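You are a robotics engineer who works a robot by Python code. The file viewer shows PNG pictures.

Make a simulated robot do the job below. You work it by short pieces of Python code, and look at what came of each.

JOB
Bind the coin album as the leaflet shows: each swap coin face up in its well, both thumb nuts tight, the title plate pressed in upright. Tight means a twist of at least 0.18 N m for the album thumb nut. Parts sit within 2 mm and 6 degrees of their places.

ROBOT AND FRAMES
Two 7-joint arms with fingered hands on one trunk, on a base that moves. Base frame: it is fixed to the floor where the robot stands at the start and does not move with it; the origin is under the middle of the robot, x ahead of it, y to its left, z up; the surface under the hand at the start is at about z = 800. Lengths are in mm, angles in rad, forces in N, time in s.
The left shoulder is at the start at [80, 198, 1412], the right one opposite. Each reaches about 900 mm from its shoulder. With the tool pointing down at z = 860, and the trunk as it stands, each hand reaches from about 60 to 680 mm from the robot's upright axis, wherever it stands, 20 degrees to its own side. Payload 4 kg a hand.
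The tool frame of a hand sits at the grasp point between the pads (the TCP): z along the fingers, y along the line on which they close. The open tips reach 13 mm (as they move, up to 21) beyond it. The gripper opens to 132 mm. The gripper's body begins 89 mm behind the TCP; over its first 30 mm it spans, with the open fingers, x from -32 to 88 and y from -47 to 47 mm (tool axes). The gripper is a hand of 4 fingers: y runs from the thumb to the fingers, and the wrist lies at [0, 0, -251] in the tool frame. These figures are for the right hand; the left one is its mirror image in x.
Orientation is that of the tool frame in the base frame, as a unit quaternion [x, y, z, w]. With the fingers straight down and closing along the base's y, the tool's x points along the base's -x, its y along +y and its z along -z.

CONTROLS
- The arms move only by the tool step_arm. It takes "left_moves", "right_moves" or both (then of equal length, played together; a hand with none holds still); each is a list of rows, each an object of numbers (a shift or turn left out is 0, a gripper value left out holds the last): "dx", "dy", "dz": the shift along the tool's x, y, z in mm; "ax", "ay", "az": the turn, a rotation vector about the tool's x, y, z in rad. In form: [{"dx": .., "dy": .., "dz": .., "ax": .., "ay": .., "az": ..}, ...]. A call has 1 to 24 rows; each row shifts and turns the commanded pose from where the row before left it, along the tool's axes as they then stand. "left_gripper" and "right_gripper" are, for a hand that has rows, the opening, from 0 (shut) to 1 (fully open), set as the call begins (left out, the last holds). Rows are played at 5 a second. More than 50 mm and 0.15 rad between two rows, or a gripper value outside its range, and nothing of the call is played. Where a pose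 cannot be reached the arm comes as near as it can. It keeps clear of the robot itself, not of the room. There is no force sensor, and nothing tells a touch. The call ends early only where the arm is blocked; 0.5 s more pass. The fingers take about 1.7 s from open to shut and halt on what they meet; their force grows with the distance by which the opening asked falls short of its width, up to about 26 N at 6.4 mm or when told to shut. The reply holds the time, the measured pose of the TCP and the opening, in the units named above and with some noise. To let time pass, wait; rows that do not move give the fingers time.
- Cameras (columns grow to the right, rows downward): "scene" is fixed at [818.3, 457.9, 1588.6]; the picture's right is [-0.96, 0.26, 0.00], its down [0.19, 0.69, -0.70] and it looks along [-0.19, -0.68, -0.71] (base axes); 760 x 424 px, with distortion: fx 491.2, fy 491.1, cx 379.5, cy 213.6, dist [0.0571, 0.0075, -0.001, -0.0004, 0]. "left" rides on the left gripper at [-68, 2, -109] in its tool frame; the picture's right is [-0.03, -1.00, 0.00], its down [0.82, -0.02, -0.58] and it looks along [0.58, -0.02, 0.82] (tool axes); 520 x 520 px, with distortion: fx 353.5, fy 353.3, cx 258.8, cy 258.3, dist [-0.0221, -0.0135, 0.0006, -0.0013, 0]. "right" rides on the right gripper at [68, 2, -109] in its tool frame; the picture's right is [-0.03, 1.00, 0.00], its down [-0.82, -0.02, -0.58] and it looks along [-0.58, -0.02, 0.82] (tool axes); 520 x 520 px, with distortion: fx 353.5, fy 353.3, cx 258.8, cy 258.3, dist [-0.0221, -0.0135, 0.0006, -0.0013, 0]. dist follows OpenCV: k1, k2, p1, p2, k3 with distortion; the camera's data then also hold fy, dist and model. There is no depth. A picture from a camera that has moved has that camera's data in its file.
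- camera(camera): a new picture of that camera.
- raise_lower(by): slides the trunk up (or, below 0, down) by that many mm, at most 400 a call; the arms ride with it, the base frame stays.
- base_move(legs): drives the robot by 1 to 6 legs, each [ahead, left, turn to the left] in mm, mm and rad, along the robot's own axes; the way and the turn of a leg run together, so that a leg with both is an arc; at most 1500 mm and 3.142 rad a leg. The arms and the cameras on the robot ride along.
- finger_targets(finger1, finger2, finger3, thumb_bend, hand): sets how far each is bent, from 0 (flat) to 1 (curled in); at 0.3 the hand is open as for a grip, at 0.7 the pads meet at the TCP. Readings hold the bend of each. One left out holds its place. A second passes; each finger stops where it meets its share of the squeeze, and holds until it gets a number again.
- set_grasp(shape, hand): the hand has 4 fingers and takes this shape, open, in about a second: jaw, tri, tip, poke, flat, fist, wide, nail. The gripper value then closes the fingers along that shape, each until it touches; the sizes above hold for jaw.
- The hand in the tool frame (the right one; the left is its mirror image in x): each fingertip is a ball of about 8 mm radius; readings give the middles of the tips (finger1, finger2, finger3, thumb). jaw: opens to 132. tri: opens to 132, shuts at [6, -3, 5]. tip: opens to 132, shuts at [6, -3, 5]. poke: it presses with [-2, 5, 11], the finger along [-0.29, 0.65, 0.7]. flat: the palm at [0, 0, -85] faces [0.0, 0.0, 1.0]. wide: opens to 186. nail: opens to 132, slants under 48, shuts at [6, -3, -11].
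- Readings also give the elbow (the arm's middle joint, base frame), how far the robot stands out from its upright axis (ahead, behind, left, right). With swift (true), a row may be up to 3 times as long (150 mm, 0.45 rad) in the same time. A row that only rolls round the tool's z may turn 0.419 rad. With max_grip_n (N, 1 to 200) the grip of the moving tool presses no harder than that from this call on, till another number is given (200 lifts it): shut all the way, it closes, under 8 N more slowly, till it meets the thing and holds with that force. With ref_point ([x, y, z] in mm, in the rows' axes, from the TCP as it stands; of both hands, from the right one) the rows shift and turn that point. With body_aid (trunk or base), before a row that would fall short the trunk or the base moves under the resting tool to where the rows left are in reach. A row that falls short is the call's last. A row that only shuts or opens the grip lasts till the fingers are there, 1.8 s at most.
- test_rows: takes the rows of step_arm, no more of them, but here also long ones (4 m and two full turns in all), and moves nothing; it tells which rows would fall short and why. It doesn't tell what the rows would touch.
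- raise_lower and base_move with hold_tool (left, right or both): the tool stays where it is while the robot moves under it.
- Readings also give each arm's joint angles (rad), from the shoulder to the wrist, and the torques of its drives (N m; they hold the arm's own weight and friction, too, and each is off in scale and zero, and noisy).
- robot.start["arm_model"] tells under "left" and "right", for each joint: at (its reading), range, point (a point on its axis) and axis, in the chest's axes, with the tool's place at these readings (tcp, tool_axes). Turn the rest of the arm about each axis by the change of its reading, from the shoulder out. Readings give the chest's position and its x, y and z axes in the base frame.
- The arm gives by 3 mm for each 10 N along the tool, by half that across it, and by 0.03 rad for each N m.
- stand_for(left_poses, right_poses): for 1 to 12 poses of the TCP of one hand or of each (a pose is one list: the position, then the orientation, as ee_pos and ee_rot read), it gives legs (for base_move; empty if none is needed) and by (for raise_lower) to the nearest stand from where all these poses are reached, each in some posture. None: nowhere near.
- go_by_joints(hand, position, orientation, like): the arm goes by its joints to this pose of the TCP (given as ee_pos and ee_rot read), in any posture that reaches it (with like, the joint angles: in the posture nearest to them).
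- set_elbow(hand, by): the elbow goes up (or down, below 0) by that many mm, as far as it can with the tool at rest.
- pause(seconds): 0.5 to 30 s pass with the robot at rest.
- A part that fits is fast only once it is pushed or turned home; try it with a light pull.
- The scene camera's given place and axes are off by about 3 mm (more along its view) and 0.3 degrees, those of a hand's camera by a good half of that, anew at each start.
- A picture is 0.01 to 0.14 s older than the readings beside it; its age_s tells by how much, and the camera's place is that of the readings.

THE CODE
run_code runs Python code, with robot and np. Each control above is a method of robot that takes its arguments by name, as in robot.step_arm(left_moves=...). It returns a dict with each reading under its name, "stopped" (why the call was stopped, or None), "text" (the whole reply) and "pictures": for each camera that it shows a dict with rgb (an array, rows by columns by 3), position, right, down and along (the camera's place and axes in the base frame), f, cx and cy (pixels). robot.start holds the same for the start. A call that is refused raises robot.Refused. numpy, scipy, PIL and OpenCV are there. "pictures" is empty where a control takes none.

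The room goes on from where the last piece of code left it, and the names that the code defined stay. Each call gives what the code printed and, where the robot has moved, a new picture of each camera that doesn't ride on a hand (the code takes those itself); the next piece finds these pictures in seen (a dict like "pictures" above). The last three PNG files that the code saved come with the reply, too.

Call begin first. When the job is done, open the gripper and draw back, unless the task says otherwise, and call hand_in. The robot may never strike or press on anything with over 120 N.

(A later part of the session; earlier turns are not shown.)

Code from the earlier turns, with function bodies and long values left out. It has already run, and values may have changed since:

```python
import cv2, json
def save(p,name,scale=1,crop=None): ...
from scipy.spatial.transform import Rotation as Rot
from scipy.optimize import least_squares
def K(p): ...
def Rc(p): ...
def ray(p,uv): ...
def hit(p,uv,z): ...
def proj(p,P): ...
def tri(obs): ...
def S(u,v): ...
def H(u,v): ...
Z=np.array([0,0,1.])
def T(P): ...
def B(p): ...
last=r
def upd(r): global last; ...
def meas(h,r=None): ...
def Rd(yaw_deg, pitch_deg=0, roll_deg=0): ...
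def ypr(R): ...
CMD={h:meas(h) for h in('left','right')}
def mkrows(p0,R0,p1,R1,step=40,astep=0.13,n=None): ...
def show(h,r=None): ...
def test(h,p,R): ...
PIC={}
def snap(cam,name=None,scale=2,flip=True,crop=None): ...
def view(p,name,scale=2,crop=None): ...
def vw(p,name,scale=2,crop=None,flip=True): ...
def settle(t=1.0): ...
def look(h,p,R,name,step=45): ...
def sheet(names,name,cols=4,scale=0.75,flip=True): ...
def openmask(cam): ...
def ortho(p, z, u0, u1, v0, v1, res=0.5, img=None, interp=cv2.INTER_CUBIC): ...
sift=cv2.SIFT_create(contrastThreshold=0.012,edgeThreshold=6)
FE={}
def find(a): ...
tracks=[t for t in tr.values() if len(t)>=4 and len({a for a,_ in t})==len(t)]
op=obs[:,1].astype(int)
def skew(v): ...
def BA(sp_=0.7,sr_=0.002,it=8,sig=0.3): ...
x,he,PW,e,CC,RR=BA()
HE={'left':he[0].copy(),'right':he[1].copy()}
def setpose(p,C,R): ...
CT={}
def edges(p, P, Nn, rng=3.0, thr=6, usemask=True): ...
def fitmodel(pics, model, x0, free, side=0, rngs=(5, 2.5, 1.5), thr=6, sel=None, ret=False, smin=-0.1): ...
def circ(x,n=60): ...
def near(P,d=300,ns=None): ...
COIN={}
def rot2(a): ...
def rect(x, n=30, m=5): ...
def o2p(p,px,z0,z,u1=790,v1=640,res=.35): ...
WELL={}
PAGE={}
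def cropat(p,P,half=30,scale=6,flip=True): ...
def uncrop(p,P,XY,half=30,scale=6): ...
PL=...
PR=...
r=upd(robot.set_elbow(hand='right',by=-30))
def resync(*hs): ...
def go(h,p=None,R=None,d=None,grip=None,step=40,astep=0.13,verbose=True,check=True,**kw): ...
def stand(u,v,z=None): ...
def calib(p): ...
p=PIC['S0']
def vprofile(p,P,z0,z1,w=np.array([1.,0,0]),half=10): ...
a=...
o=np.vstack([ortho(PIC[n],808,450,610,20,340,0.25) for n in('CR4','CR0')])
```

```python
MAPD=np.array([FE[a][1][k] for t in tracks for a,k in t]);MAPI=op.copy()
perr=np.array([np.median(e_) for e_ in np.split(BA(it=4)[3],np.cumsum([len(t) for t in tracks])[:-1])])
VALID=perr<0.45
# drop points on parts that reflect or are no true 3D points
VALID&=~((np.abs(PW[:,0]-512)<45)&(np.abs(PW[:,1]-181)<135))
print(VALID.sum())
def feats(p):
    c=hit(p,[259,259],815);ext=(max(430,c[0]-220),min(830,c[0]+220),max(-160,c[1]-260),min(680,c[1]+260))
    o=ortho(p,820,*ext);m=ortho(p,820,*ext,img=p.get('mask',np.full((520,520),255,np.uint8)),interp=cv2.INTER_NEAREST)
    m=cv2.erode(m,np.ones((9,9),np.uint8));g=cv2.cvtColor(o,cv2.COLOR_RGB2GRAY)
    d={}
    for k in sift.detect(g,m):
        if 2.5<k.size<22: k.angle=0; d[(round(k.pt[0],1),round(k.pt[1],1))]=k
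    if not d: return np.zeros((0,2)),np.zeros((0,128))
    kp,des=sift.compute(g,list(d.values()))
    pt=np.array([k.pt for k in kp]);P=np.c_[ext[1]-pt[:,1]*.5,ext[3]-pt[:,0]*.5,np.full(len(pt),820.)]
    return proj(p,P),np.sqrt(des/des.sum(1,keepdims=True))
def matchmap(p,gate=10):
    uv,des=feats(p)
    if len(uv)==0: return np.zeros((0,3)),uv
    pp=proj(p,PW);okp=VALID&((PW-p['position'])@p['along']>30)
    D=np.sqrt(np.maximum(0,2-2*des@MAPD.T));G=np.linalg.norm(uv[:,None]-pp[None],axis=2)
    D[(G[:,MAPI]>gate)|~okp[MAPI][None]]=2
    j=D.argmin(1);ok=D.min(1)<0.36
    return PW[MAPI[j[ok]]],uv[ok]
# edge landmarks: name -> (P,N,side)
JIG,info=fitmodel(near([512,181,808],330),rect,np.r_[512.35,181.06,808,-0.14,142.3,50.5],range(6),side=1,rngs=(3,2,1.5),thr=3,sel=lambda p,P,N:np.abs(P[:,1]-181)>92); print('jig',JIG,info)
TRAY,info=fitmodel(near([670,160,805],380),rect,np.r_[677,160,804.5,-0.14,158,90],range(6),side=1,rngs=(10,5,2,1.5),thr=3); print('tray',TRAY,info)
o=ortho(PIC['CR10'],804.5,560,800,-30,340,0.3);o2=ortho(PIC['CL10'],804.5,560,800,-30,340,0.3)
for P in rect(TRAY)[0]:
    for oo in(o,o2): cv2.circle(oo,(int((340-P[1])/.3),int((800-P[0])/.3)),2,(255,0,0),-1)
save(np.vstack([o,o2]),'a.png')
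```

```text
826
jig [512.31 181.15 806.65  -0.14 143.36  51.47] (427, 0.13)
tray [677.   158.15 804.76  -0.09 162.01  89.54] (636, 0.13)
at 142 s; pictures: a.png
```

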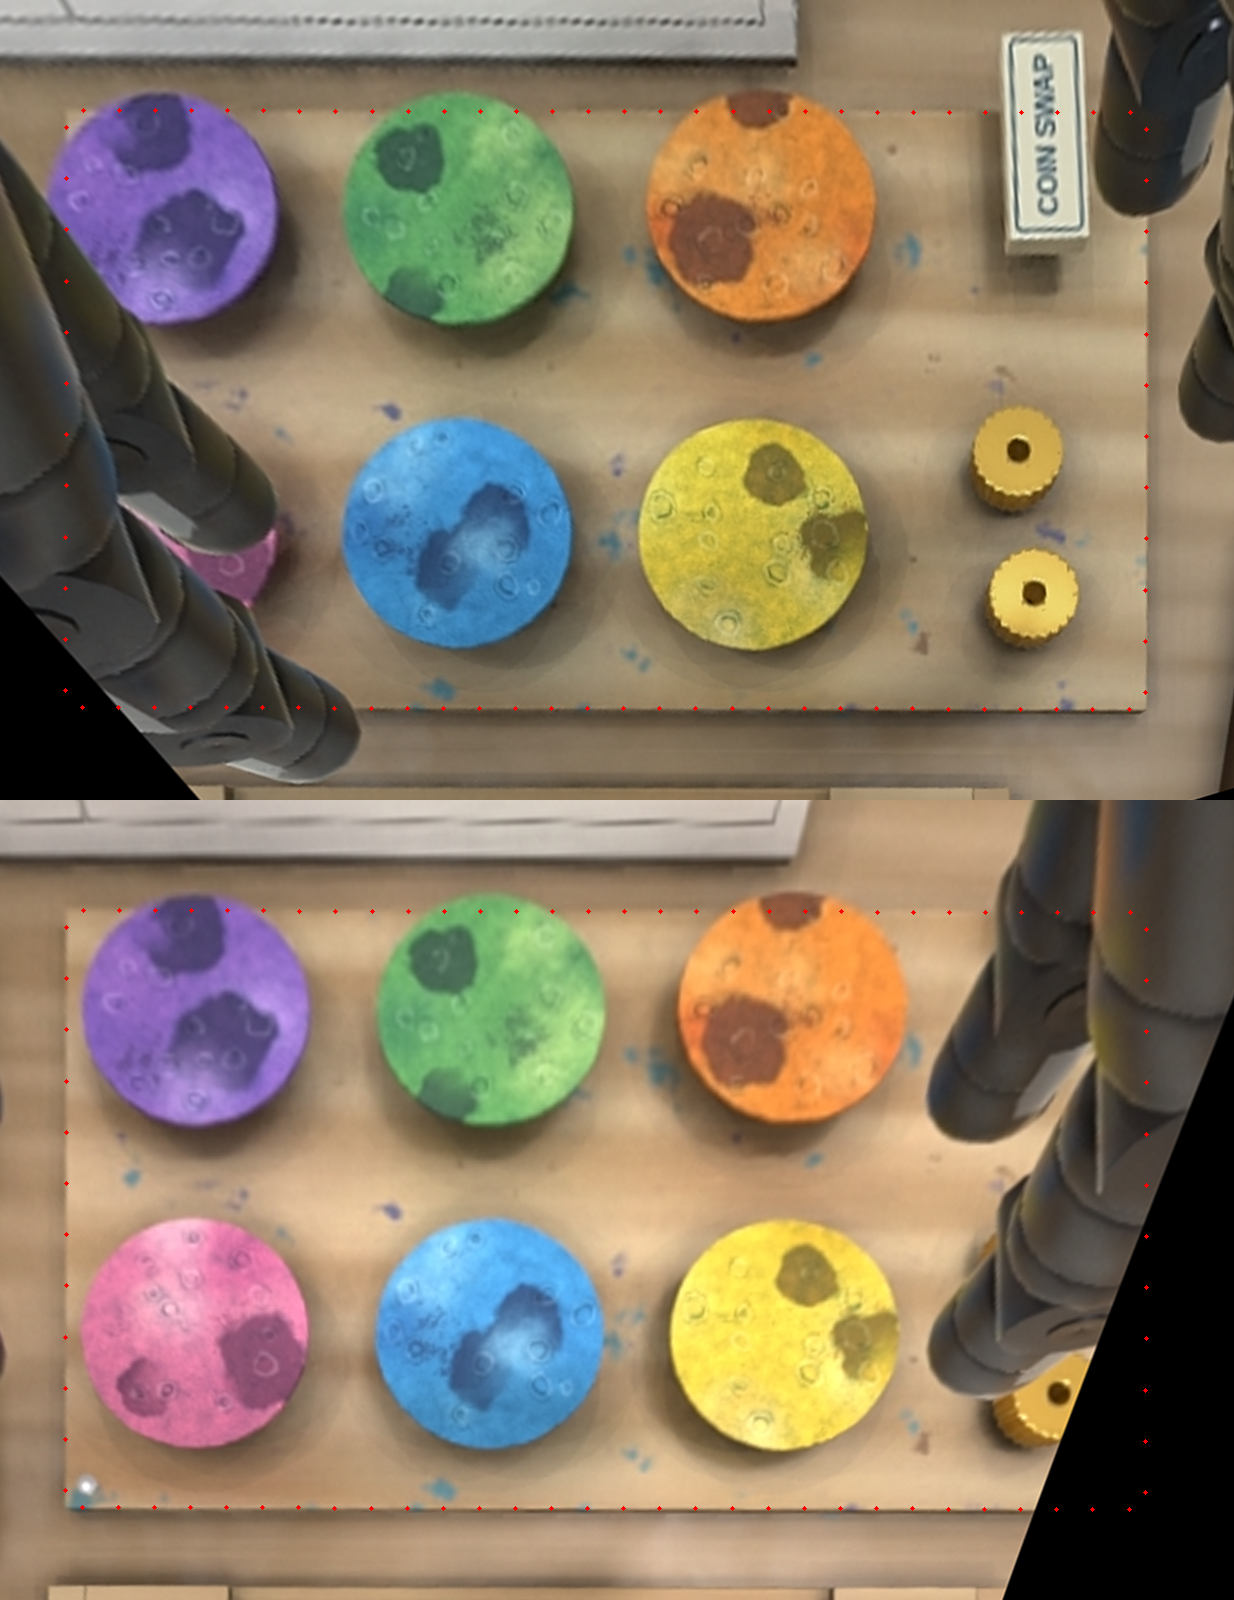

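```python
BASE=np.array([512.33,181.06,808.03,-0.14,131.7,39.92])
def sub(PN,f): P,N=PN;k=f(P);return P[k],N[k]
LM={'jig':sub(rect(JIG,90),lambda P:np.abs(P[:,1]-181)>92)+(1,),'tray':rect(TRAY,50)+(1,),'base':rect(BASE,50)+(1,)}
for n in PAGE: LM[n]=rect(PAGE[n],40)+(1,)
for n in COIN: LM[n]=circ(COIN[n],40)+(1,)
for n in WELL: LM[n]=circ(WELL[n],40)+(-1,)
def drop(*ns):
    for n in ns:
        LM.pop(n,None)
        if n in COIN: VALID[np.linalg.norm(PW[:,:2]-COIN[n][:2],axis=1)<34]=False
        if n in PAGE:
            VALID[(np.abs(PW[:,0]-PAGE[n][0])<42)&(np.abs(PW[:,1]-PAGE[n][1])<134)]=False
            for s in'LMR': LM.pop(n+s,None)
def localize(p,verbose=True,skip=(),sp_=1.0,sr_=0.0012,usepts=True,dmax=380):
    calib(p)
    if 'prior' not in p: p['prior']=(p['position'].copy(),Rc(p))
    C,R=p['prior'];setpose(p,C,R)
    Pm,uvm=matchmap(p) if usepts else (np.zeros((0,3)),np.zeros((0,2)))
    P=np.vstack([v[0] for k,v in LM.items() if k not in skip]);N=np.vstack([v[1] for k,v in LM.items() if k not in skip]);sd=np.concatenate([np.full(len(v[0]),v[2]) for k,v in LM.items() if k not in skip])
    d=P-C;dist=np.linalg.norm(d,axis=1);d/=dist[:,None]
    k=(dist<dmax)&(d@p['along']>0.65)&((sd==0)|(sd*(d*N).sum(1)>-0.1));P,N=P[k],N[k]
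    x=np.zeros(6)
    for rng in(6,3,2,1.5):
        q,nn,ok=edges(p,P,N,rng,3) if len(P) else (np.zeros((0,2)),np.zeros((0,2)),np.zeros(0,bool))
        s0=max(0.3,rng/5)
        def rob(r,s): return np.sign(r)*np.sqrt(np.log1p((r/s)**2))
        def f(x,raw=False):
            setpose(p,C+x[:3],Rot.from_rotvec(x[3:]).as_matrix()@R)
            a=((proj(p,P[ok])-q[ok])*nn[ok]).sum(1) if ok.any() else np.zeros(0)
            b=(proj(p,Pm)-uvm).ravel() if len(Pm) else np.zeros(0)
            if raw: return a,b
            return np.r_[0.6*rob(a,s0),rob(b,1.5*s0),x[:3]/sp_,x[3:]/sr_]
        s=least_squares(f,x,x_scale=[1,1,1,.004,.004,.004],diff_step=None);x=s.x;a,b=f(x,True)
    p['shift']=x
    if 'tcp' in p:
        tR=Rc(p)@CT[p['cam']][1].T;p['vtcp']=(p['position']-tR@CT[p['cam']][0],tR)
    if verbose:
        sig=np.sqrt(np.diag(np.linalg.inv(s.jac.T@s.jac)))
        print('loc',p['cam'],'shift',x[:3],np.degrees(x[3:]),'sig',sig[:3],'edges %d/%d pts %d/%d'%((np.abs(a)<0.5).sum(),len(a),(np.linalg.norm(b.reshape(-1,2),axis=1)<0.7).sum(),len(b)//2),*(('vtcp',p['vtcp'][0],ypr(p['vtcp'][1])) if 'tcp' in p else ()))
    return p
for n in('S0','S1'): localize(PIC[n]); print(PIC[n]['tcp'][0])
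p=PIC['S0']
a=np.hstack([vprofile(p,[503,353.9,0],815,830),vprofile(p,[613,353.7,0],815,830),vprofile(p,[632.5+31.5*.3,275.75-31.5*.954,0],815,830,np.array([.954,.3,0]),5),vprofile(p,[503,414.1+32.1,0],815,830,half=4)])
save(a,'a.png')
```

```text
loc right shift [ 0.13 -0.98 -1.07] [-0.08  0.06 -0.03] sig [0.12 0.08 0.09] edges 252/297 pts 83/86 vtcp [560.5  228.78 889.77] [-89.81 -19.99   0.21]
[559.94 229.65 889.9 ]
loc left shift [0.25 0.49 0.06] [-0.06 -0.04 -0.01] sig [0.16 0.1  0.12] edges 210/228 pts 25/30 vtcp [502.67 486.64 880.98] [-89.79   0.12  -0.22]
[502.11 487.02 880.2 ]
at 142 s; pictures: a.png
```

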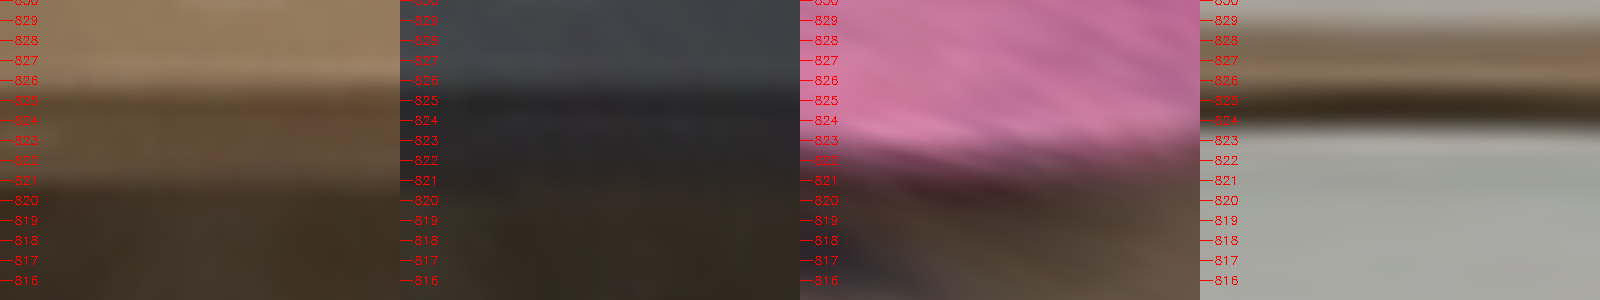

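```python
import builtins
def _rows(h,rows,grip=None,**kw):
    a={h+'_moves':rows}
    if grip is not None: a[h+'_gripper']=float(grip)
    r=upd(robot.step_arm(**a,**kw))
    extra=[l for l in r['text'].split('\n') if not l.startswith(('clock','left_','right_','trunk travel','robot x','stands out','chest ','left joints allow','right joints allow'))]
    if extra and not r['stopped']: print('NOTE',extra)
    if r['stopped']:
        print('STOPPED',r['stopped']); CMD[h]=meas(h); show(h); raise RuntimeError('stopped')
    return r
def go(h,p=None,R=None,d=None,grip=None,step=40,astep=0.13,verbose=True,check=True,**kw):
    p0,R0=CMD[h]
    p1=p0.copy() if p is None else np.array(p,float)
    if d is not None: p1=p1+np.array(d,float)
    R1=R0 if R is None else R
    rows=mkrows(p0,R0,p1,R1,step,astep)
    if check and (np.linalg.norm(p1-p0)>15 or Rot.from_matrix(R0.T@R1).magnitude()>0.05):
        t=test(h,p1,R1)
        if 'every row' not in t: raise RuntimeError(t[:400])
    for i in range(0,len(rows),24): r=_rows(h,rows[i:i+24],grip,**kw)
    CMD[h]=(p1,R1)
    if verbose: show(h)
    return r
def nudge(h,dp,rv=(0,0,0),step=4):
    # corrects the true pose without changing the nominal one
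    p0,R0=CMD[h]
    _rows(h,mkrows(p0,R0,p0+np.array(dp,float),Rot.from_rotvec(rv).as_matrix()@R0,step,0.02))
def grip(h,w,n=None):
    kw={} if n is None else dict(max_grip_n=n)
    r=_rows(h,[dict(dx=0)],max(0,min(1,w/131.6)),**kw); settle(0.6)
    print(h,'width',last[h+'_gripper_width'],last[h+'_fingertips'])
cnt=0
def eye(h,name=None,verbose=True,t=0.6,**kw):
    global cnt
    if t: settle(t)
    cnt+=1
    return localize(snap(h,name or 'E%d'%cnt,0),verbose,**kw)
def servo(h,tol=0.3,rtol=0.1,n=5,gain=1.0,**kw):
    for i in range(n+1):
        p=eye(h,verbose=False,**kw);tp,tR=p['vtcp']
        e=CMD[h][0]-tp;rv=Rot.from_matrix(CMD[h][1]@tR.T).as_rotvec()
        print(' servo',i,'err',-e,np.degrees(-rv),'reading err',p['tcp'][0]-CMD[h][0])
        if (np.abs(e).max()<tol and np.degrees(np.abs(rv).max())<rtol) or i==n: return p
        nudge(h,gain*e,gain*rv)
go('right',[540,40,900],Rd(270,-10))
grip('left',95)
go('left',[502.9,486.06,845],Rd(-90.08))
p=servo('left')
go('left',[502.9,486.06,829.0],step=5)
p=servo('left')
vw(p,'a.png')
```

```text
right pos [541.51  40.44 899.1 ] ypr [-90.15  -9.99   0.24] err [ 1.51  0.44 -0.9 ] [-0.01 -0.23 -0.19] w 131.7 stopped None
left width 92.6 [[-18.1, 55.5, 5.8], [17.9, 55.2, 4.8], [18.5, -55.0, 4.6], [-17.4, -54.4, 5.7]]
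left pos [500.72 488.32 845.2 ] ypr [-89.95   0.03  -0.51] err [-2.18  2.26  0.2 ] [-0.03  0.51  0.13] w 92.7 stopped None
 servo 0 err [-1.1   0.64 -0.17] [-0.07  0.28  0.28] reading err [ 0.54  0.16 -0.1 ]
 servo 1 err [-0.28  0.64 -0.66] [ 0.19 -0.19 -0.22] reading err [ 0.7   1.01 -0.1 ]
 servo 2 err [-0.14 -0.45  0.67] [ 0.21 -0.12 -0.22] reading err [ 0.58 -1.33 -0.2 ]
 servo 3 err [-0.24 -0.46 -0.25] [-0.5   0.08  0.28] reading err [-0.25 -0.61 -0.6 ]
 servo 4 err [ 0.76 -0.37  0.12] [ 0.17 -0.01 -0.21] reading err [ 0.95 -0.41  1.8 ]
 servo 5 err [-0.25  0.23 -0.04] [ 0.18 -0.   -0.2 ] reading err [0.13 1.01 0.6 ]
left pos [503.6  487.07 829.7 ] ypr [-90.46  -0.3   -0.12] err [0.7  1.01 0.7 ] [ 0.3   0.12 -0.38] w 92.7 stopped None
 servo 0 err [-0.11  0.26  0.3 ] [ 0.21 -0.06 -0.21] reading err [-0.23  0.95  0.5 ]
 servo 1 err [ 0.39 -0.26  0.45] [-0.21 -0.14  0.29] reading err [ 1.8  -0.43 -0.8 ]
 servo 2 err [-0.2   0.12 -0.05] [0.24 0.22 0.29] reading err [ 0.8  -0.98  1.  ]
 servo 3 err [-0.45 -0.09 -0.82] [-0.2  -0.05 -0.22] reading err [ 1.02 -0.49  0.  ]
 servo 4 err [-0.07  0.76 -0.42] [-0.23 -0.12 -0.22] reading err [-0.85  1.88  0.5 ]
 servo 5 err [ 0.36 -0.57  0.08] [0.26 0.24 0.28] reading err [ 1.51 -0.85  0.5 ]
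at 160 s; pictures: scene, a.png
```

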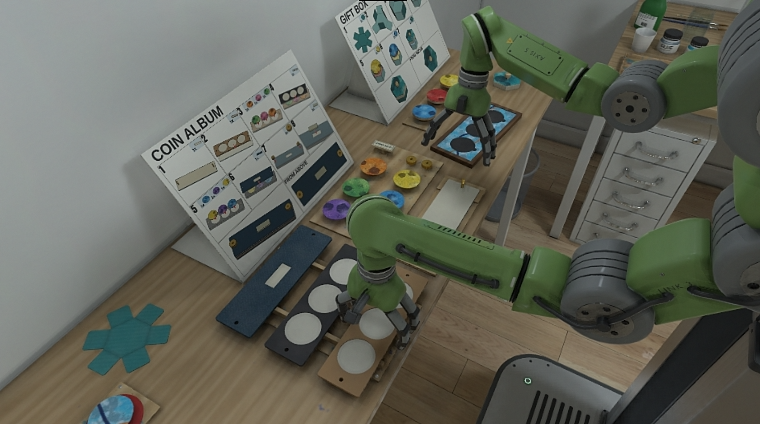

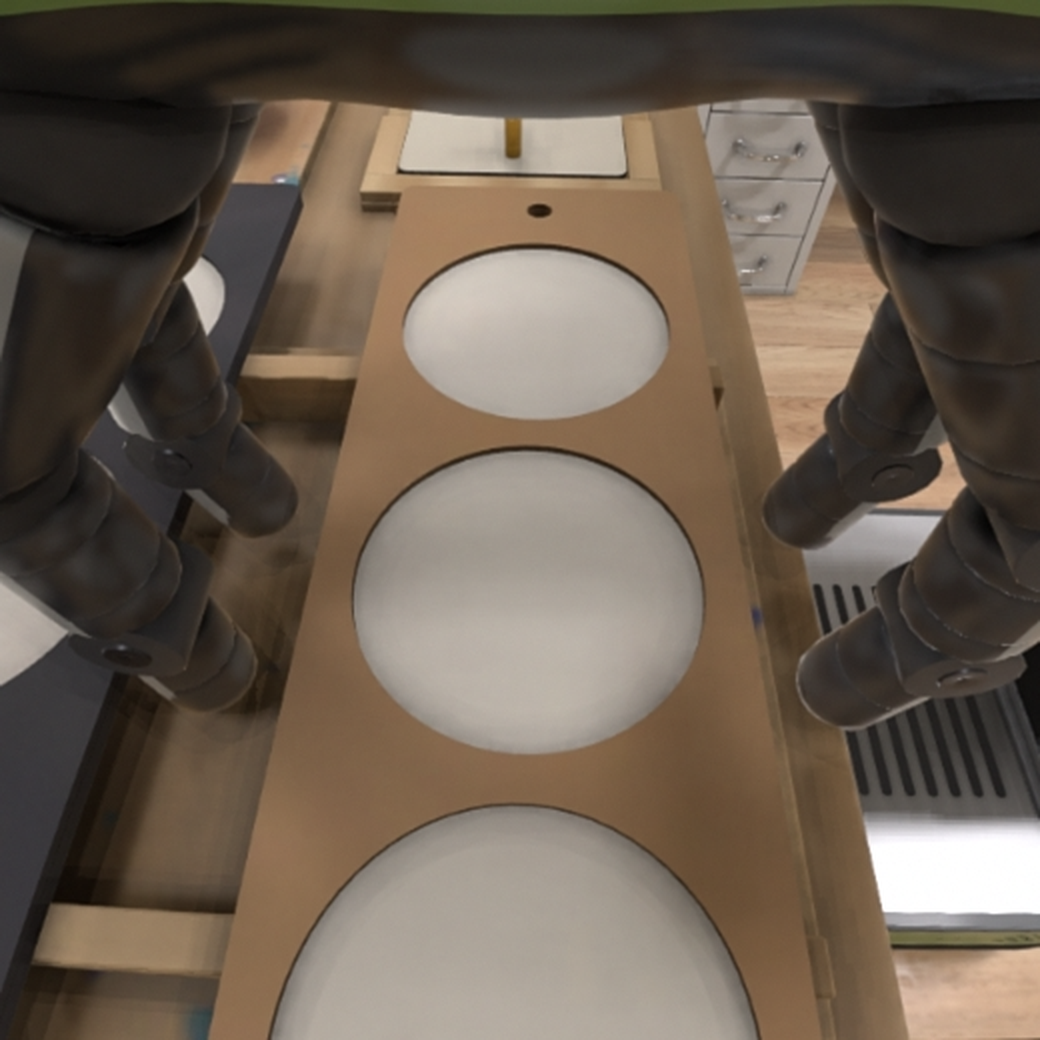

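```python
def pagepts(kind):
    # top-face contours in the page's own frame: (P,N,side)
    P,N=rect(np.array([0,0,0,0,132.15,40.08]),70);out=[(P,N,np.ones(len(P)))]
    for s in(1,-1):
        P,N=circ(np.array([0,s*120,0,3.5]),16);out.append((P,N,-np.ones(len(P))))
    if kind=='cov':
        P,N=rect(np.array([0,0,0,0,REC[0],REC[1]]),24,2);out.append((P,N,-np.ones(len(P))))
    else:
        for s in(-1,0,1):
            P,N=circ(np.array([0,s*72,0,RW]),60);out.append((P,N,-np.ones(len(P))))
    return [np.concatenate(a) for a in zip(*out)]
def fitpose(pics,mdl,pos,R,rngs=(6,3,2,1.5),thr=3,sp_=3,sr_=0.03,smin=-0.08,verbose=True,draw=None):
    Pm,Nm,sd=mdl;x=np.zeros(6)
    def pose(x): return pos+x[:3],Rot.from_rotvec(x[3:]).as_matrix()@R
    for rng in rngs:
        c,Rr=pose(x);P=Pm@Rr.T+c;N=Nm@Rr.T;E=[]
        for p in pics:
            q,nn,ok=edges(p,P,N,rng,thr);d=P-p['position'];d/=np.linalg.norm(d,axis=1,keepdims=True)
            ok&=(sd==0)|(sd*(d*N).sum(1)>smin)
            if ok.any(): E.append((p,q[ok],nn[ok],ok))
        s0=max(0.3,rng/5)
        def f(x,raw=False):
            c,Rr=pose(x);P=Pm@Rr.T+c
            r=np.concatenate([((proj(p,P[ok])-q)*nn).sum(1) for p,q,nn,ok in E])
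            if raw: return r
            return np.r_[0.6*np.sign(r)*np.sqrt(np.log1p((r/s0)**2)),x[:3]/sp_,x[3:]/sr_]
        s=least_squares(f,x,x_scale=[1,1,1,.01,.01,.01]);x=s.x
    r=f(x,True);c,Rr=pose(x)
    sig=np.sqrt(np.diag(np.linalg.inv(s.jac.T@s.jac)))
    if verbose: print('pose',c,'rot',np.degrees(Rot.from_matrix(Rr).as_rotvec()),'sig',sig[:3],np.degrees(sig[3:]),'inl %d/%d'%((np.abs(r)<0.5).sum(),len(r)))
    if draw:
        ims=[]
        for p in pics:
            a=cv2.resize(p['rgb'],None,fx=2,fy=2,interpolation=cv2.INTER_CUBIC)
            P=Pm@Rr.T+c
            for uv in proj(p,P[(P-p['position'])@p['along']>20]): 
                if np.abs(uv).max()<2000: cv2.circle(a,(int((uv[0]*2+.5)*16),int((uv[1]*2+.5)*16)),20,(255,0,0),-1,cv2.LINE_AA,4)
            ims.append(a[::-1,::-1])
        save(np.hstack(ims),draw)
    return c,Rr
xw,info=fitmodel([p],circ,np.r_[502.92,486.06,825.5,32.3],[0,1,3],side=-1,rngs=(3,2,1.5),smin=-0.05);print(xw,info)
xw,info=fitmodel([PIC['S1']],circ,np.r_[502.92,558.06,825.5,32.3],[0,1,3],side=-1,rngs=(3,2,1.5),smin=-0.15);print(xw,info)
RW=32.3
TANM=pagepts('tan')
c0,R0_=fitpose([p],TANM,PAGE['tan'][:3],np.eye(3))
grip('left',0,12)
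drop('tan')
go('left',d=[0,0,10],step=3)
p=eye('left'); print(last['left_gripper_width'],last['left_fingertips'])
c1,R1=fitpose([p],TANM,c0+[0,0,10],R0_,rngs=(10,6,3,2,1.5),draw='a.png')
q=eye('right'); vw(q,'b.png')
```

```text
[502.93 486.25 825.5   32.26] (23, 0.09)
Traceback (most recent call last):
  File "code28", line 43, in <module>
    xw,info=fitmodel([PIC['S1']],circ,np.r_[502.92,558.06,825.5,32.3],[0,1,3],side=-1,rngs=(3,2,1.5),smin=-0.15);print(xw,info)
            ~~~~~~~~^^^^^^^^^^^^^^^^^^^^^^^^^^^^^^^^^^^^^^^^^^^^^^^^^^^^^^^^^^^^^^^^^^^^^^^^^^^^^^^^^^^^^^^^^^^^
  File "code16", line 46, in fitmodel
    s=least_squares(f,x[free],loss='cauchy',f_scale=max(0.3,rng/6));x[free]=s.x
  File "code16", line 45, in f
    return np.concatenate([((proj(p,P[ok])-q)*nn).sum(1) for p,q,nn,ok in E])
           ~~~~~~~~~~~~~~^^^^^^^^^^^^^^^^^^^^^^^^^^^^^^^^^^^^^^^^^^^^^^^^^^^^
ValueError: need at least one array to concatenate
at 160 s; pictures: none, as the robot has not moved
```

```python
xw,info=fitmodel([p,PIC['S0'],PIC['S1']],circ,np.r_[502.92,486.06,823.3,32.26],[2,3],side=1,rngs=(3,2,1.5),smin=0.0);print('floor',xw,info)
xw,info=fitmodel([p,PIC['S0'],PIC['S1']],circ,np.r_[502.82,414.06,823.3,32.26],[2,3],side=1,rngs=(3,2,1.5),smin=0.0);print('floor',xw,info)
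RW=32.26;WD=825.5-xw[2];RF=xw[3]
def pagepts(kind):
    P,N=rect(np.array([0,0,0,0,132.15,40.08]),70);out=[(P,N,np.ones(len(P)))]
    for s in(1,-1):
        P,N=circ(np.array([0,s*120,0,3.5]),16);out.append((P,N,-np.ones(len(P))))
    if kind=='cov':
        P,N=rect(np.array([0,0,0,0,REC[0],REC[1]]),24,2);out.append((P,N,-np.ones(len(P))))
        P,N=rect(np.array([0,0,-REC[2],0,REC[0],REC[1]]),24,2);out.append((P,N,np.ones(len(P))))
    else:
        for s in(-1,0,1):
            P,N=circ(np.array([0,s*72,0,RW]),60);out.append((P,N,-np.ones(len(P))))
            P,N=circ(np.array([0,s*72,-WD,RF]),60);out.append((P,N,np.ones(len(P))))
    return [np.concatenate(a) for a in zip(*out)]
TANM=pagepts('tan')
c0,R0_=fitpose([p],TANM,PAGE['tan'][:3],np.eye(3),smin=0)
grip('left',0,12)
drop('tan')
go('left',d=[0,0,10],step=3)
p=eye('left'); print(last['left_gripper_width'],last['left_fingertips'])
c1,R1=fitpose([p],TANM,c0+[0,0,10],R0_,rngs=(10,6,3,2,1.5),draw='a.png',smin=0)
q=eye('right'); vw(q,'b.png')
```

```text
floor [502.92 486.06 823.56  32.23] (110, 0.13)
floor [502.82 414.06 823.81  32.15] (102, 0.12)
pose [502.93 486.24 825.56] rot [-0.06  0.02 -0.08] sig [0.03 0.03 0.05] [0.03 0.11 0.02] inl 264/265
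left width 74.6 [[-18.2, 44.2, 5.2], [18.5, 45.2, 4.3], [17.6, -46.1, 5.3], [-17.9, -45.9, 5.4]]
left pos [502.78 485.17 839.6 ] ypr [-89.95  -0.3   -0.12] err [-0.12 -0.89  0.6 ] [0.3  0.12 0.13] w 74.6 stopped None
loc left shift [-0.1   0.57 -0.28] [-0.03 -0.01  0.09] sig [0.26 0.24 0.3 ] edges 65/82 pts 1/1 vtcp [502.63 485.49 839.41] [-89.75  -0.21  -0.24]
74.6 [[-18.2, 44.2, 5.2], [17.5, 44.5, 5.4], [17.6, -46.1, 5.3], [-17.9, -45.9, 5.4]]
pose [503.41 486.28 836.15] rot [-0.27  0.23 -0.23] sig [0.03 0.04 0.06] [0.03 0.11 0.02] inl 240/251
loc right shift [-0.06 -0.58 -0.15] [ 0.01 -0.01  0.05] sig [0.18 0.1  0.12] edges 168/180 pts 179/189 vtcp [541.85  38.54 900.32] [-90.05  -9.91   0.13]
at 164 s; pictures: scene, a.png, b.png
```

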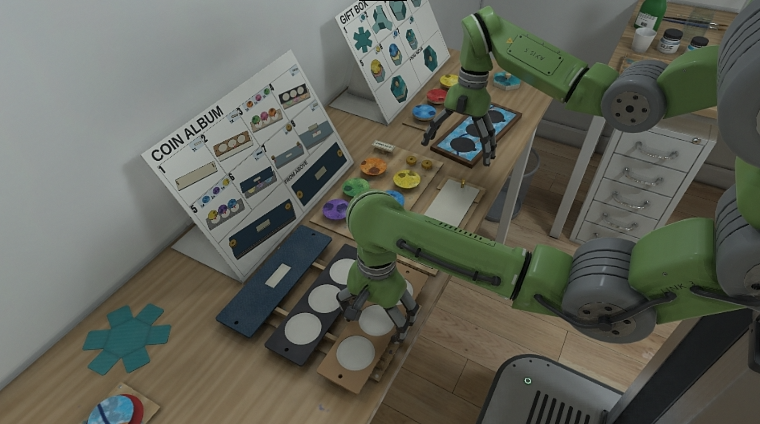

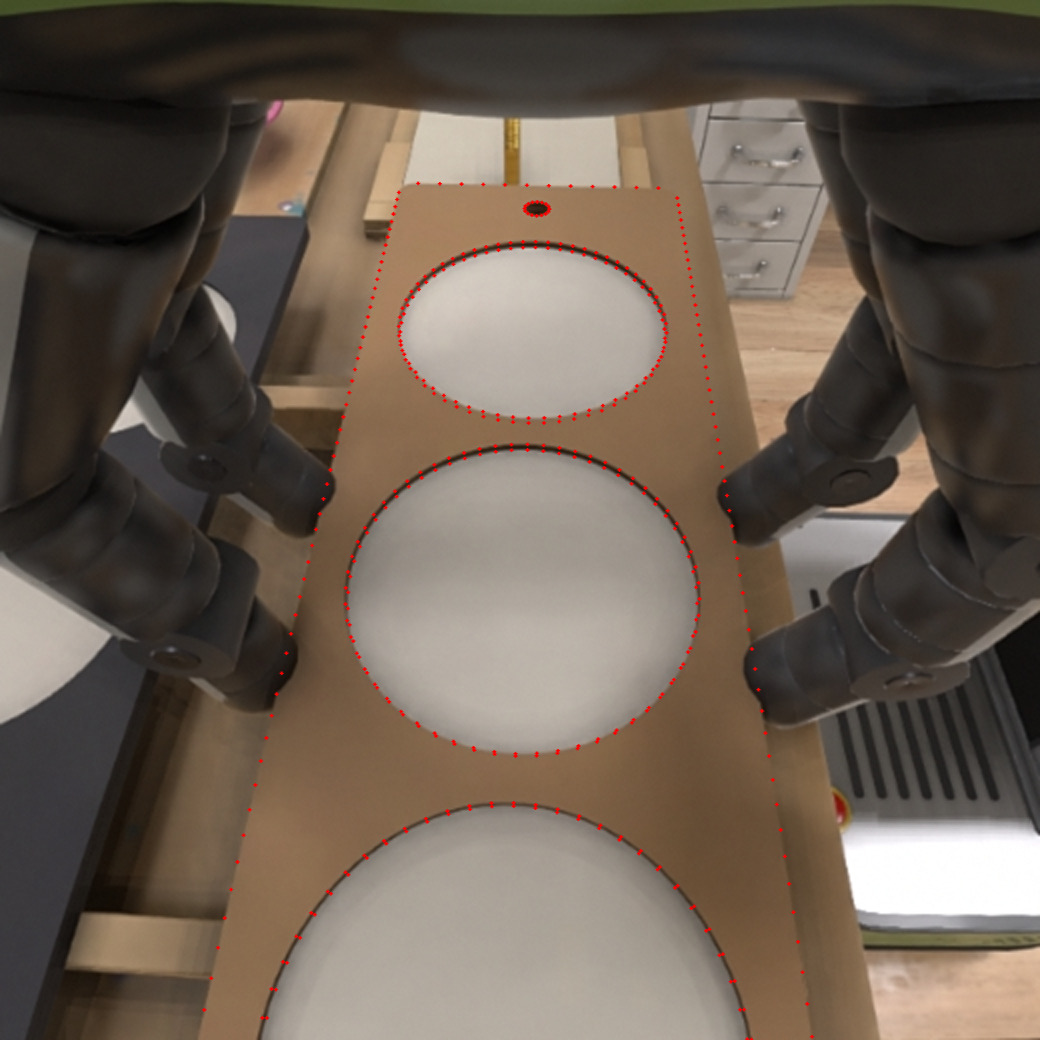

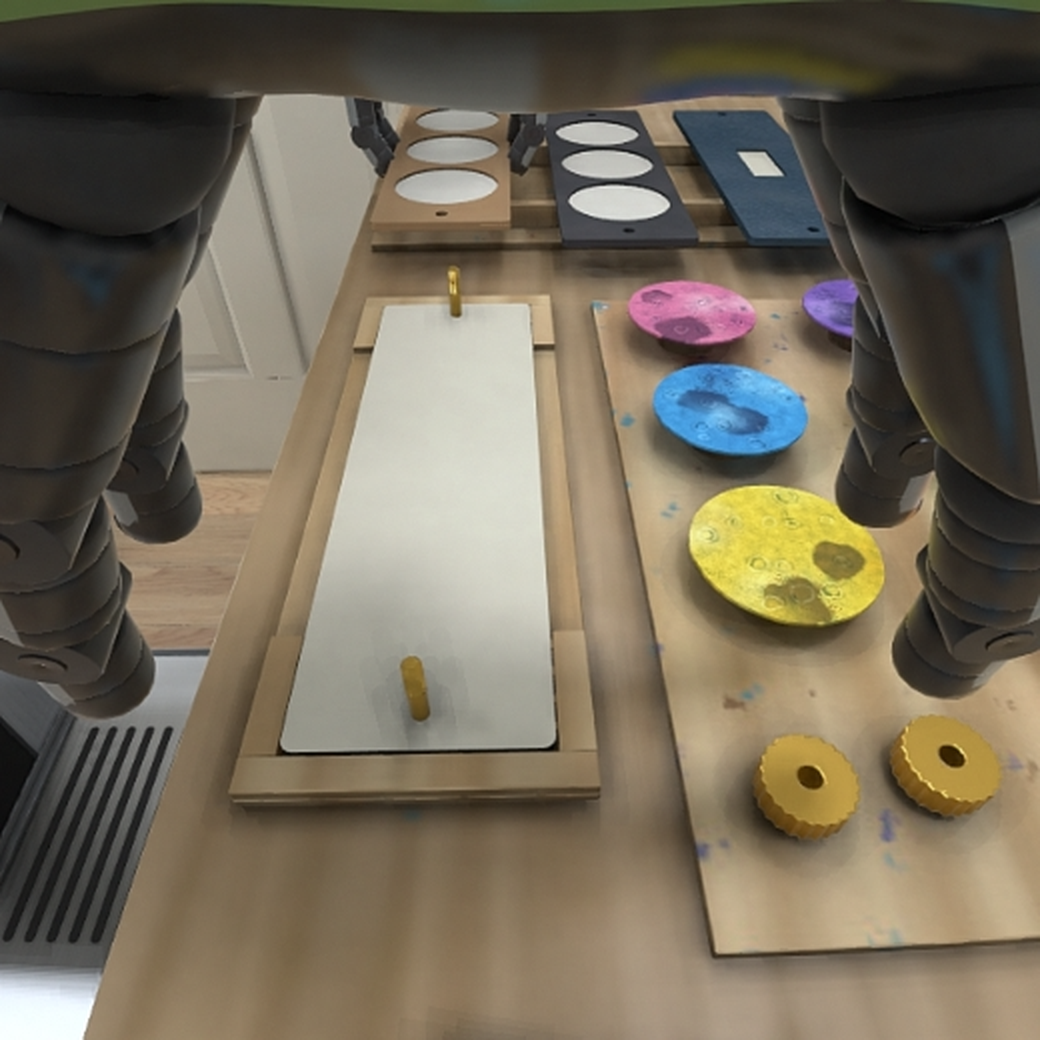

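```python
def inhand(p,c,R):
    tp,tR=p['vtcp'];return tR.T@(c-tp),tR.T@R
HELD=inhand(p,c1,R1);print(HELD)
go('right',[520,5,880],Rd(270,-10))
go('left',d=[0,0,25],step=8)
TGT=(np.array([512.38,181.07,0]),rot2(np.radians(-0.16)))
def tcp_for(c,R,held):
    tR=R@held[1].T;return c-tR@held[0],tR
tp,tR=tcp_for(TGT[0]+[0,0,862],TGT[1],HELD);print(tp,ypr(tR))
go('left',tp,tR,step=20)
tp,tR=tcp_for(TGT[0]+[0,0,846],TGT[1],HELD)
go('left',tp,tR,step=6)
def holes(c,R,th=4.8):
    a=c+R@[0,120,-th]-PL;b=c+R@[0,-120,-th]-PR
    print('   hole-post L',a,' R',b);return a,b
def measure_page(mdl,draw=None,verbose=True,hand='left'):
    p=eye('left',skip=('base',),verbose=verbose);q=eye('right',t=0,skip=('base',),verbose=verbose)
    tp,tR=p['vtcp'];c,R=tp+tR@HELD[0],tR@HELD[1]
    cl=fitpose([p],mdl,c,R,smin=0,verbose=verbose);holes(*cl)
    cr=fitpose([q],mdl,*cl,smin=0,verbose=verbose);holes(*cr)
    cb=fitpose([p,q],mdl,*cl,smin=0,draw=draw,rngs=(3,2,1.5),verbose=verbose);holes(*cb)
    return p,q,cl,cr,cb
p,q,cl,cr,cb=measure_page(TANM,'a.png')
print(last['left_joint angles'])
```

```text
(array([-0.77, -0.79,  3.25]), array([[ 0.01, -1.  , -0.01],
       [-1.  , -0.01,  0.  ],
       [-0.  ,  0.01, -1.  ]]))
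right pos [521.73   5.07 881.  ] ypr [-90.01 -10.04   0.15] err [1.73 0.07 1.  ] [ 0.04 -0.14 -0.04] w 131.7 stopped None
left pos [502.15 485.39 864.7 ] ypr [-89.95  -0.3   -0.12] err [-0.75 -0.67  0.7 ] [0.3  0.12 0.13] w 74.6 stopped None
[511.59 180.27 865.24] [-89.68  -0.48  -0.01]
left pos [511.83 179.99 864.  ] ypr [-89.95  -0.69  -0.45] err [ 0.24 -0.28 -1.24] [ 0.21  0.44 -0.26] w 75.0 stopped None
left pos [514.   178.89 847.2 ] ypr [-89.84  -0.92  -0.11] err [ 2.41 -1.37 -2.04] [ 0.44  0.09 -0.16] w 75.0 stopped None
loc left shift [0.63 0.1  0.21] [0.02 0.01 0.05] sig [0.26 0.17 0.23] edges 11/20 pts 11/13 vtcp [514.16 179.17 847.85] [-89.81  -0.91   0.13]
loc right shift [-0.13 -0.22 -0.11] [-0.01  0.01  0.05] sig [0.2  0.14 0.16] edges 65/69 pts 122/131 vtcp [522.11   3.8  881.02] [-90.04  -9.95   0.19]
pose [515.02 179.98 844.54] rot [ 0.39 -0.17 -0.3 ] sig [0.03 0.04 0.06] [0.03 0.11 0.02] inl 250/265
   hole-post L [ 2.93 -0.98  6.55]  R [ 2.36 -1.13  5.04]
pose [515.   180.73 844.61] rot [ 0.44 -0.09 -0.3 ] sig [0.04 0.2  0.11] [0.04 0.11 0.03] inl 314/328
   hole-post L [ 2.91 -0.22  6.71]  R [ 2.34 -0.38  5.01]
pose [515.02 180.14 844.79] rot [ 0.45 -0.11 -0.29] sig [0.02 0.03 0.03] [0.02 0.09 0.02] inl 548/594
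   hole-post L [ 2.92 -0.82  6.92]  R [ 2.37 -0.97  5.18]
[-0.66, 0.103, 0.567, 0.949, 2.471, 1.993, 0.009]
at 172 s; pictures: scene
```

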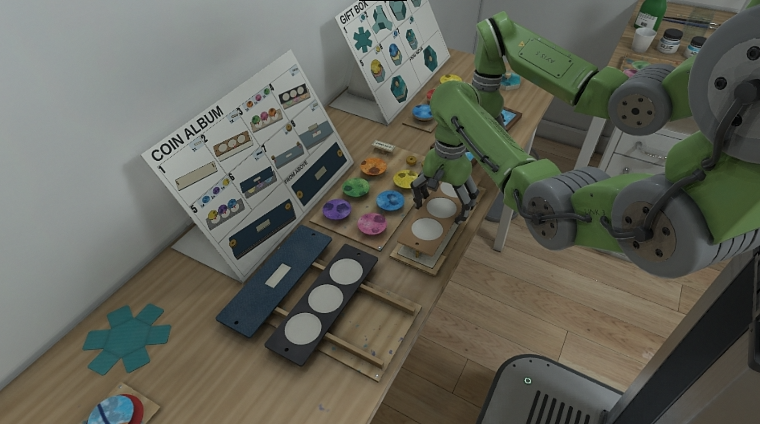

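View /workdir/runs/start0/a.png

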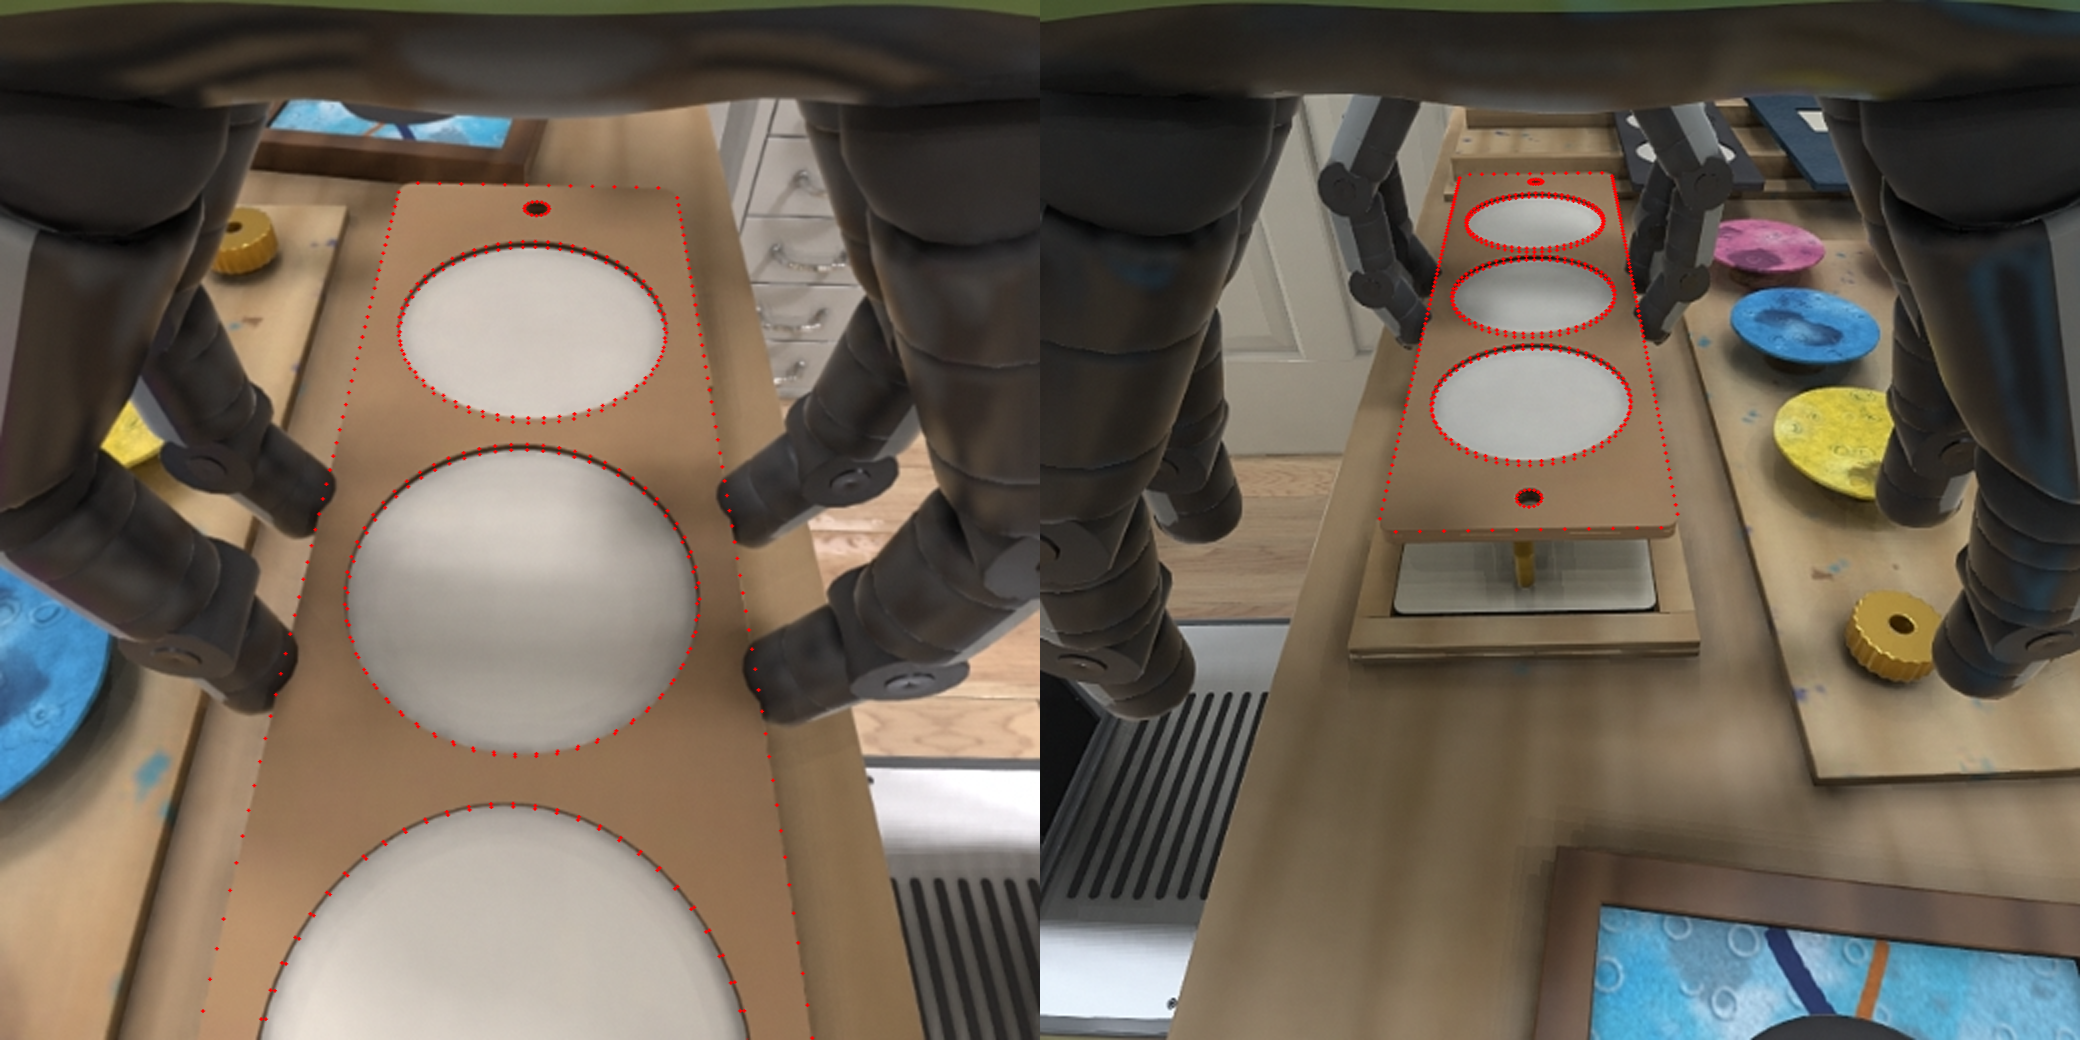

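```python
def mpage(mdl,verbose=False,th=4.8):
    p=eye('left',skip=('base',),verbose=verbose);q=eye('right',t=0,skip=('base',),verbose=verbose)
    tp,tR=p['vtcp'];c,R=tp+tR@HELD[0],tR@HELD[1]
    cl=fitpose([p],mdl,c,R,smin=0,verbose=verbose,rngs=(4,2,1.5));cr=fitpose([q],mdl,*cl,smin=0,verbose=verbose,rngs=(4,2,1.5))
    c=(cl[0]+cr[0])/2;R=Rot.from_matrix([cl[1],cr[1]]).mean().as_matrix()
    print('  page',c,np.degrees(Rot.from_matrix(R).as_rotvec()),'l-r',cl[0]-cr[0],'L',c+R@[0,120,-th]-PL,'R',c+R@[0,-120,-th]-PR,'inhand',tR.T@(cl[0]-tp))
    return c,R,p,q
def align(mdl,ztop,n=8,tol=0.35,ztol=0.8):
    for i in range(n+1):
        c,R,p,q=mpage(mdl)
        e=TGT[0]+[0,0,ztop]-c;rv=Rot.from_matrix(TGT[1]@R.T).as_rotvec()
        a=c+R@[0,120,-4.8]-PL;b=c+R@[0,-120,-4.8]-PR
        if (max(np.linalg.norm(a[:2]),np.linalg.norm(b[:2]))<tol and abs(e[2])<ztol and abs(a[2]-b[2])<1.5) or i==n: return c,R,p,q
        g=np.where(np.abs(e)>1.2,0.85,0.55)
        nudge('left',g*e,np.where(np.abs(rv)>np.radians(0.12),0.45*rv,0))
c,R,p,q=align(TANM,841.5)
```

```text
page [515.02 180.36 844.57] [ 0.41 -0.12 -0.31] l-r [-0.01 -0.79 -0.1 ] L [ 2.96 -0.59  6.62] R [ 2.33 -0.75  5.02] inhand [-0.76 -0.86  3.33]
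  page [512.67 180.2  841.8 ] [ 0.37 -0.07 -0.31] l-r [ 0.32 -0.77 -0.23] L [ 0.6  -0.76  3.77] R [-0.02 -0.92  2.34] inhand [-0.75 -0.86  3.36]
  page [512.48 180.72 842.18] [-0.24  0.14  0.22] l-r [ 0.   -0.43 -0.24] L [-0.72 -0.29  2.86] R [ 0.88 -0.45  4.01] inhand [-0.75 -0.87  3.35]
  page [512.37 181.19 841.19] [ 0.05 -0.16 -0.33] l-r [ 0.66 -1.05 -0.46] L [0.36 0.21 2.48] R [-0.36  0.05  2.4 ] inhand [-0.75 -0.87  3.35]
  page [512.01 181.36 841.35] [ 0.07 -0.17 -0.32] l-r [ 0.45 -0.69 -0.18] L [-0.04  0.38  2.69] R [-0.69  0.22  2.53] inhand [-0.75 -0.87  3.36]
  page [512.24 180.99 841.15] [ 0.07 -0.19 -0.33] l-r [ 0.87 -1.28 -0.64] L [0.21 0.01 2.48] R [-0.48 -0.15  2.34] inhand [-0.75 -0.86  3.35]
  page [511.79 181.22 841.5 ] [-0.09  0.28  0.19] l-r [ 0.79 -1.84 -0.73] L [-1.35  0.22  2.5 ] R [0.11 0.06 3.01] inhand [-0.75 -0.86  3.35]
  page [511.42 181.76 841.94] [-0.08  0.31  0.18] l-r [ 0.11 -0.73  0.11] L [-1.71  0.76  2.96] R [-0.27  0.6   3.42] inhand [-0.75 -0.86  3.36]
  page [512.59 180.9  841.94] [ 0.19 -0.05 -0.29] l-r [ 0.41 -0.76 -0.3 ] L [ 0.48 -0.07  3.52] R [-0.05 -0.23  2.86] inhand [-0.76 -0.86  3.34]
at 181 s; pictures: scene
```

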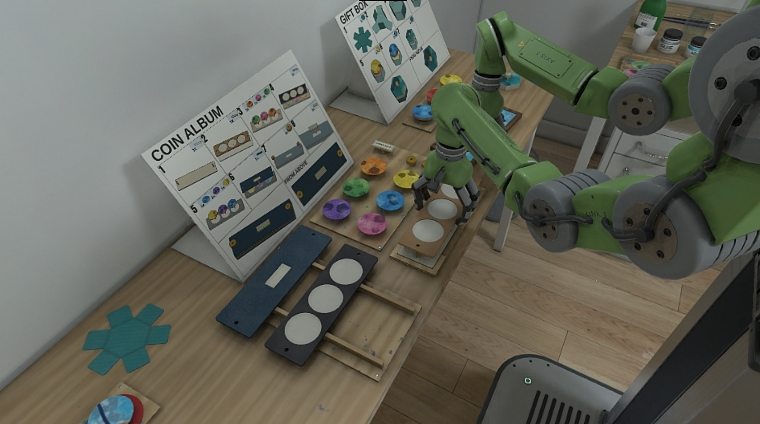

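```python
def mpage(mdl,verbose=False,th=4.8,wl=0.25):
    p=eye('left',skip=('base',),verbose=verbose);q=eye('right',t=0,skip=('base',),verbose=verbose)
    tp,tR=p['vtcp'];c,R=tp+tR@HELD[0],tR@HELD[1]
    cl=fitpose([p],mdl,c,R,smin=0,verbose=verbose,rngs=(6,3,2,1.5));cr=fitpose([q],mdl,*cl,smin=0,verbose=verbose,rngs=(4,2,1.5))
    c=wl*cl[0]+(1-wl)*cr[0];R=Rot.from_matrix([cl[1],cr[1]]).mean().as_matrix()
    print('  page',c,np.degrees(Rot.from_matrix(R).as_rotvec()),'l-r',cl[0]-cr[0],'L',c+R@[0,120,-th]-PL,'R',c+R@[0,-120,-th]-PR,'slip',tR.T@(cl[0]-tp)-HELD[0],np.degrees(Rot.from_matrix(cl[1]@(tR@HELD[1]).T).as_rotvec()))
    return c,R,p,q
for i in range(4):
    go('left',d=[0,0,-1.5],verbose=False)
    c,R,p,q=mpage(TANM)
save(np.hstack([cropat(q,PR,50,6),cropat(q,PL,50,6),cropat(p,PR,50,6)]),'a.png')
```

```text
page [512.08 180.62 840.99] [ 0.16 -0.13 -0.3 ] l-r [ 0.47 -0.95 -0.6 ] L [ 0.   -0.36  2.52] R [-0.59 -0.52  1.97] slip [ 0.02 -0.07  0.1 ] [-0.06  0.01 -0.01]
  page [511.97 181.5  839.32] [ 0.2  -0.08 -0.27] l-r [-0.03 -0.76 -0.06] L [-0.18  0.52  0.92] R [-0.63  0.36  0.23] slip [ 0.02 -0.08  0.09] [-0.05  0.   -0.01]
  page [511.91 181.22 837.58] [ 0.17 -0.06 -0.25] l-r [-0.4  -0.41  0.57] L [-0.29  0.24 -0.88] R [-0.65  0.08 -1.45] slip [ 0.01 -0.09  0.08] [-0.06  0.    0.  ]
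  page [512.4  181.23 836.63] [ 0.19 -0.08 -0.29] l-r [-0.01 -0.58  0.16] L [ 0.29  0.26 -1.78] R [-0.25  0.1  -2.44] slip [-0.02 -0.06  0.01] [-0.03 -0.01  0.  ]
at 186 s; pictures: scene, a.png
```

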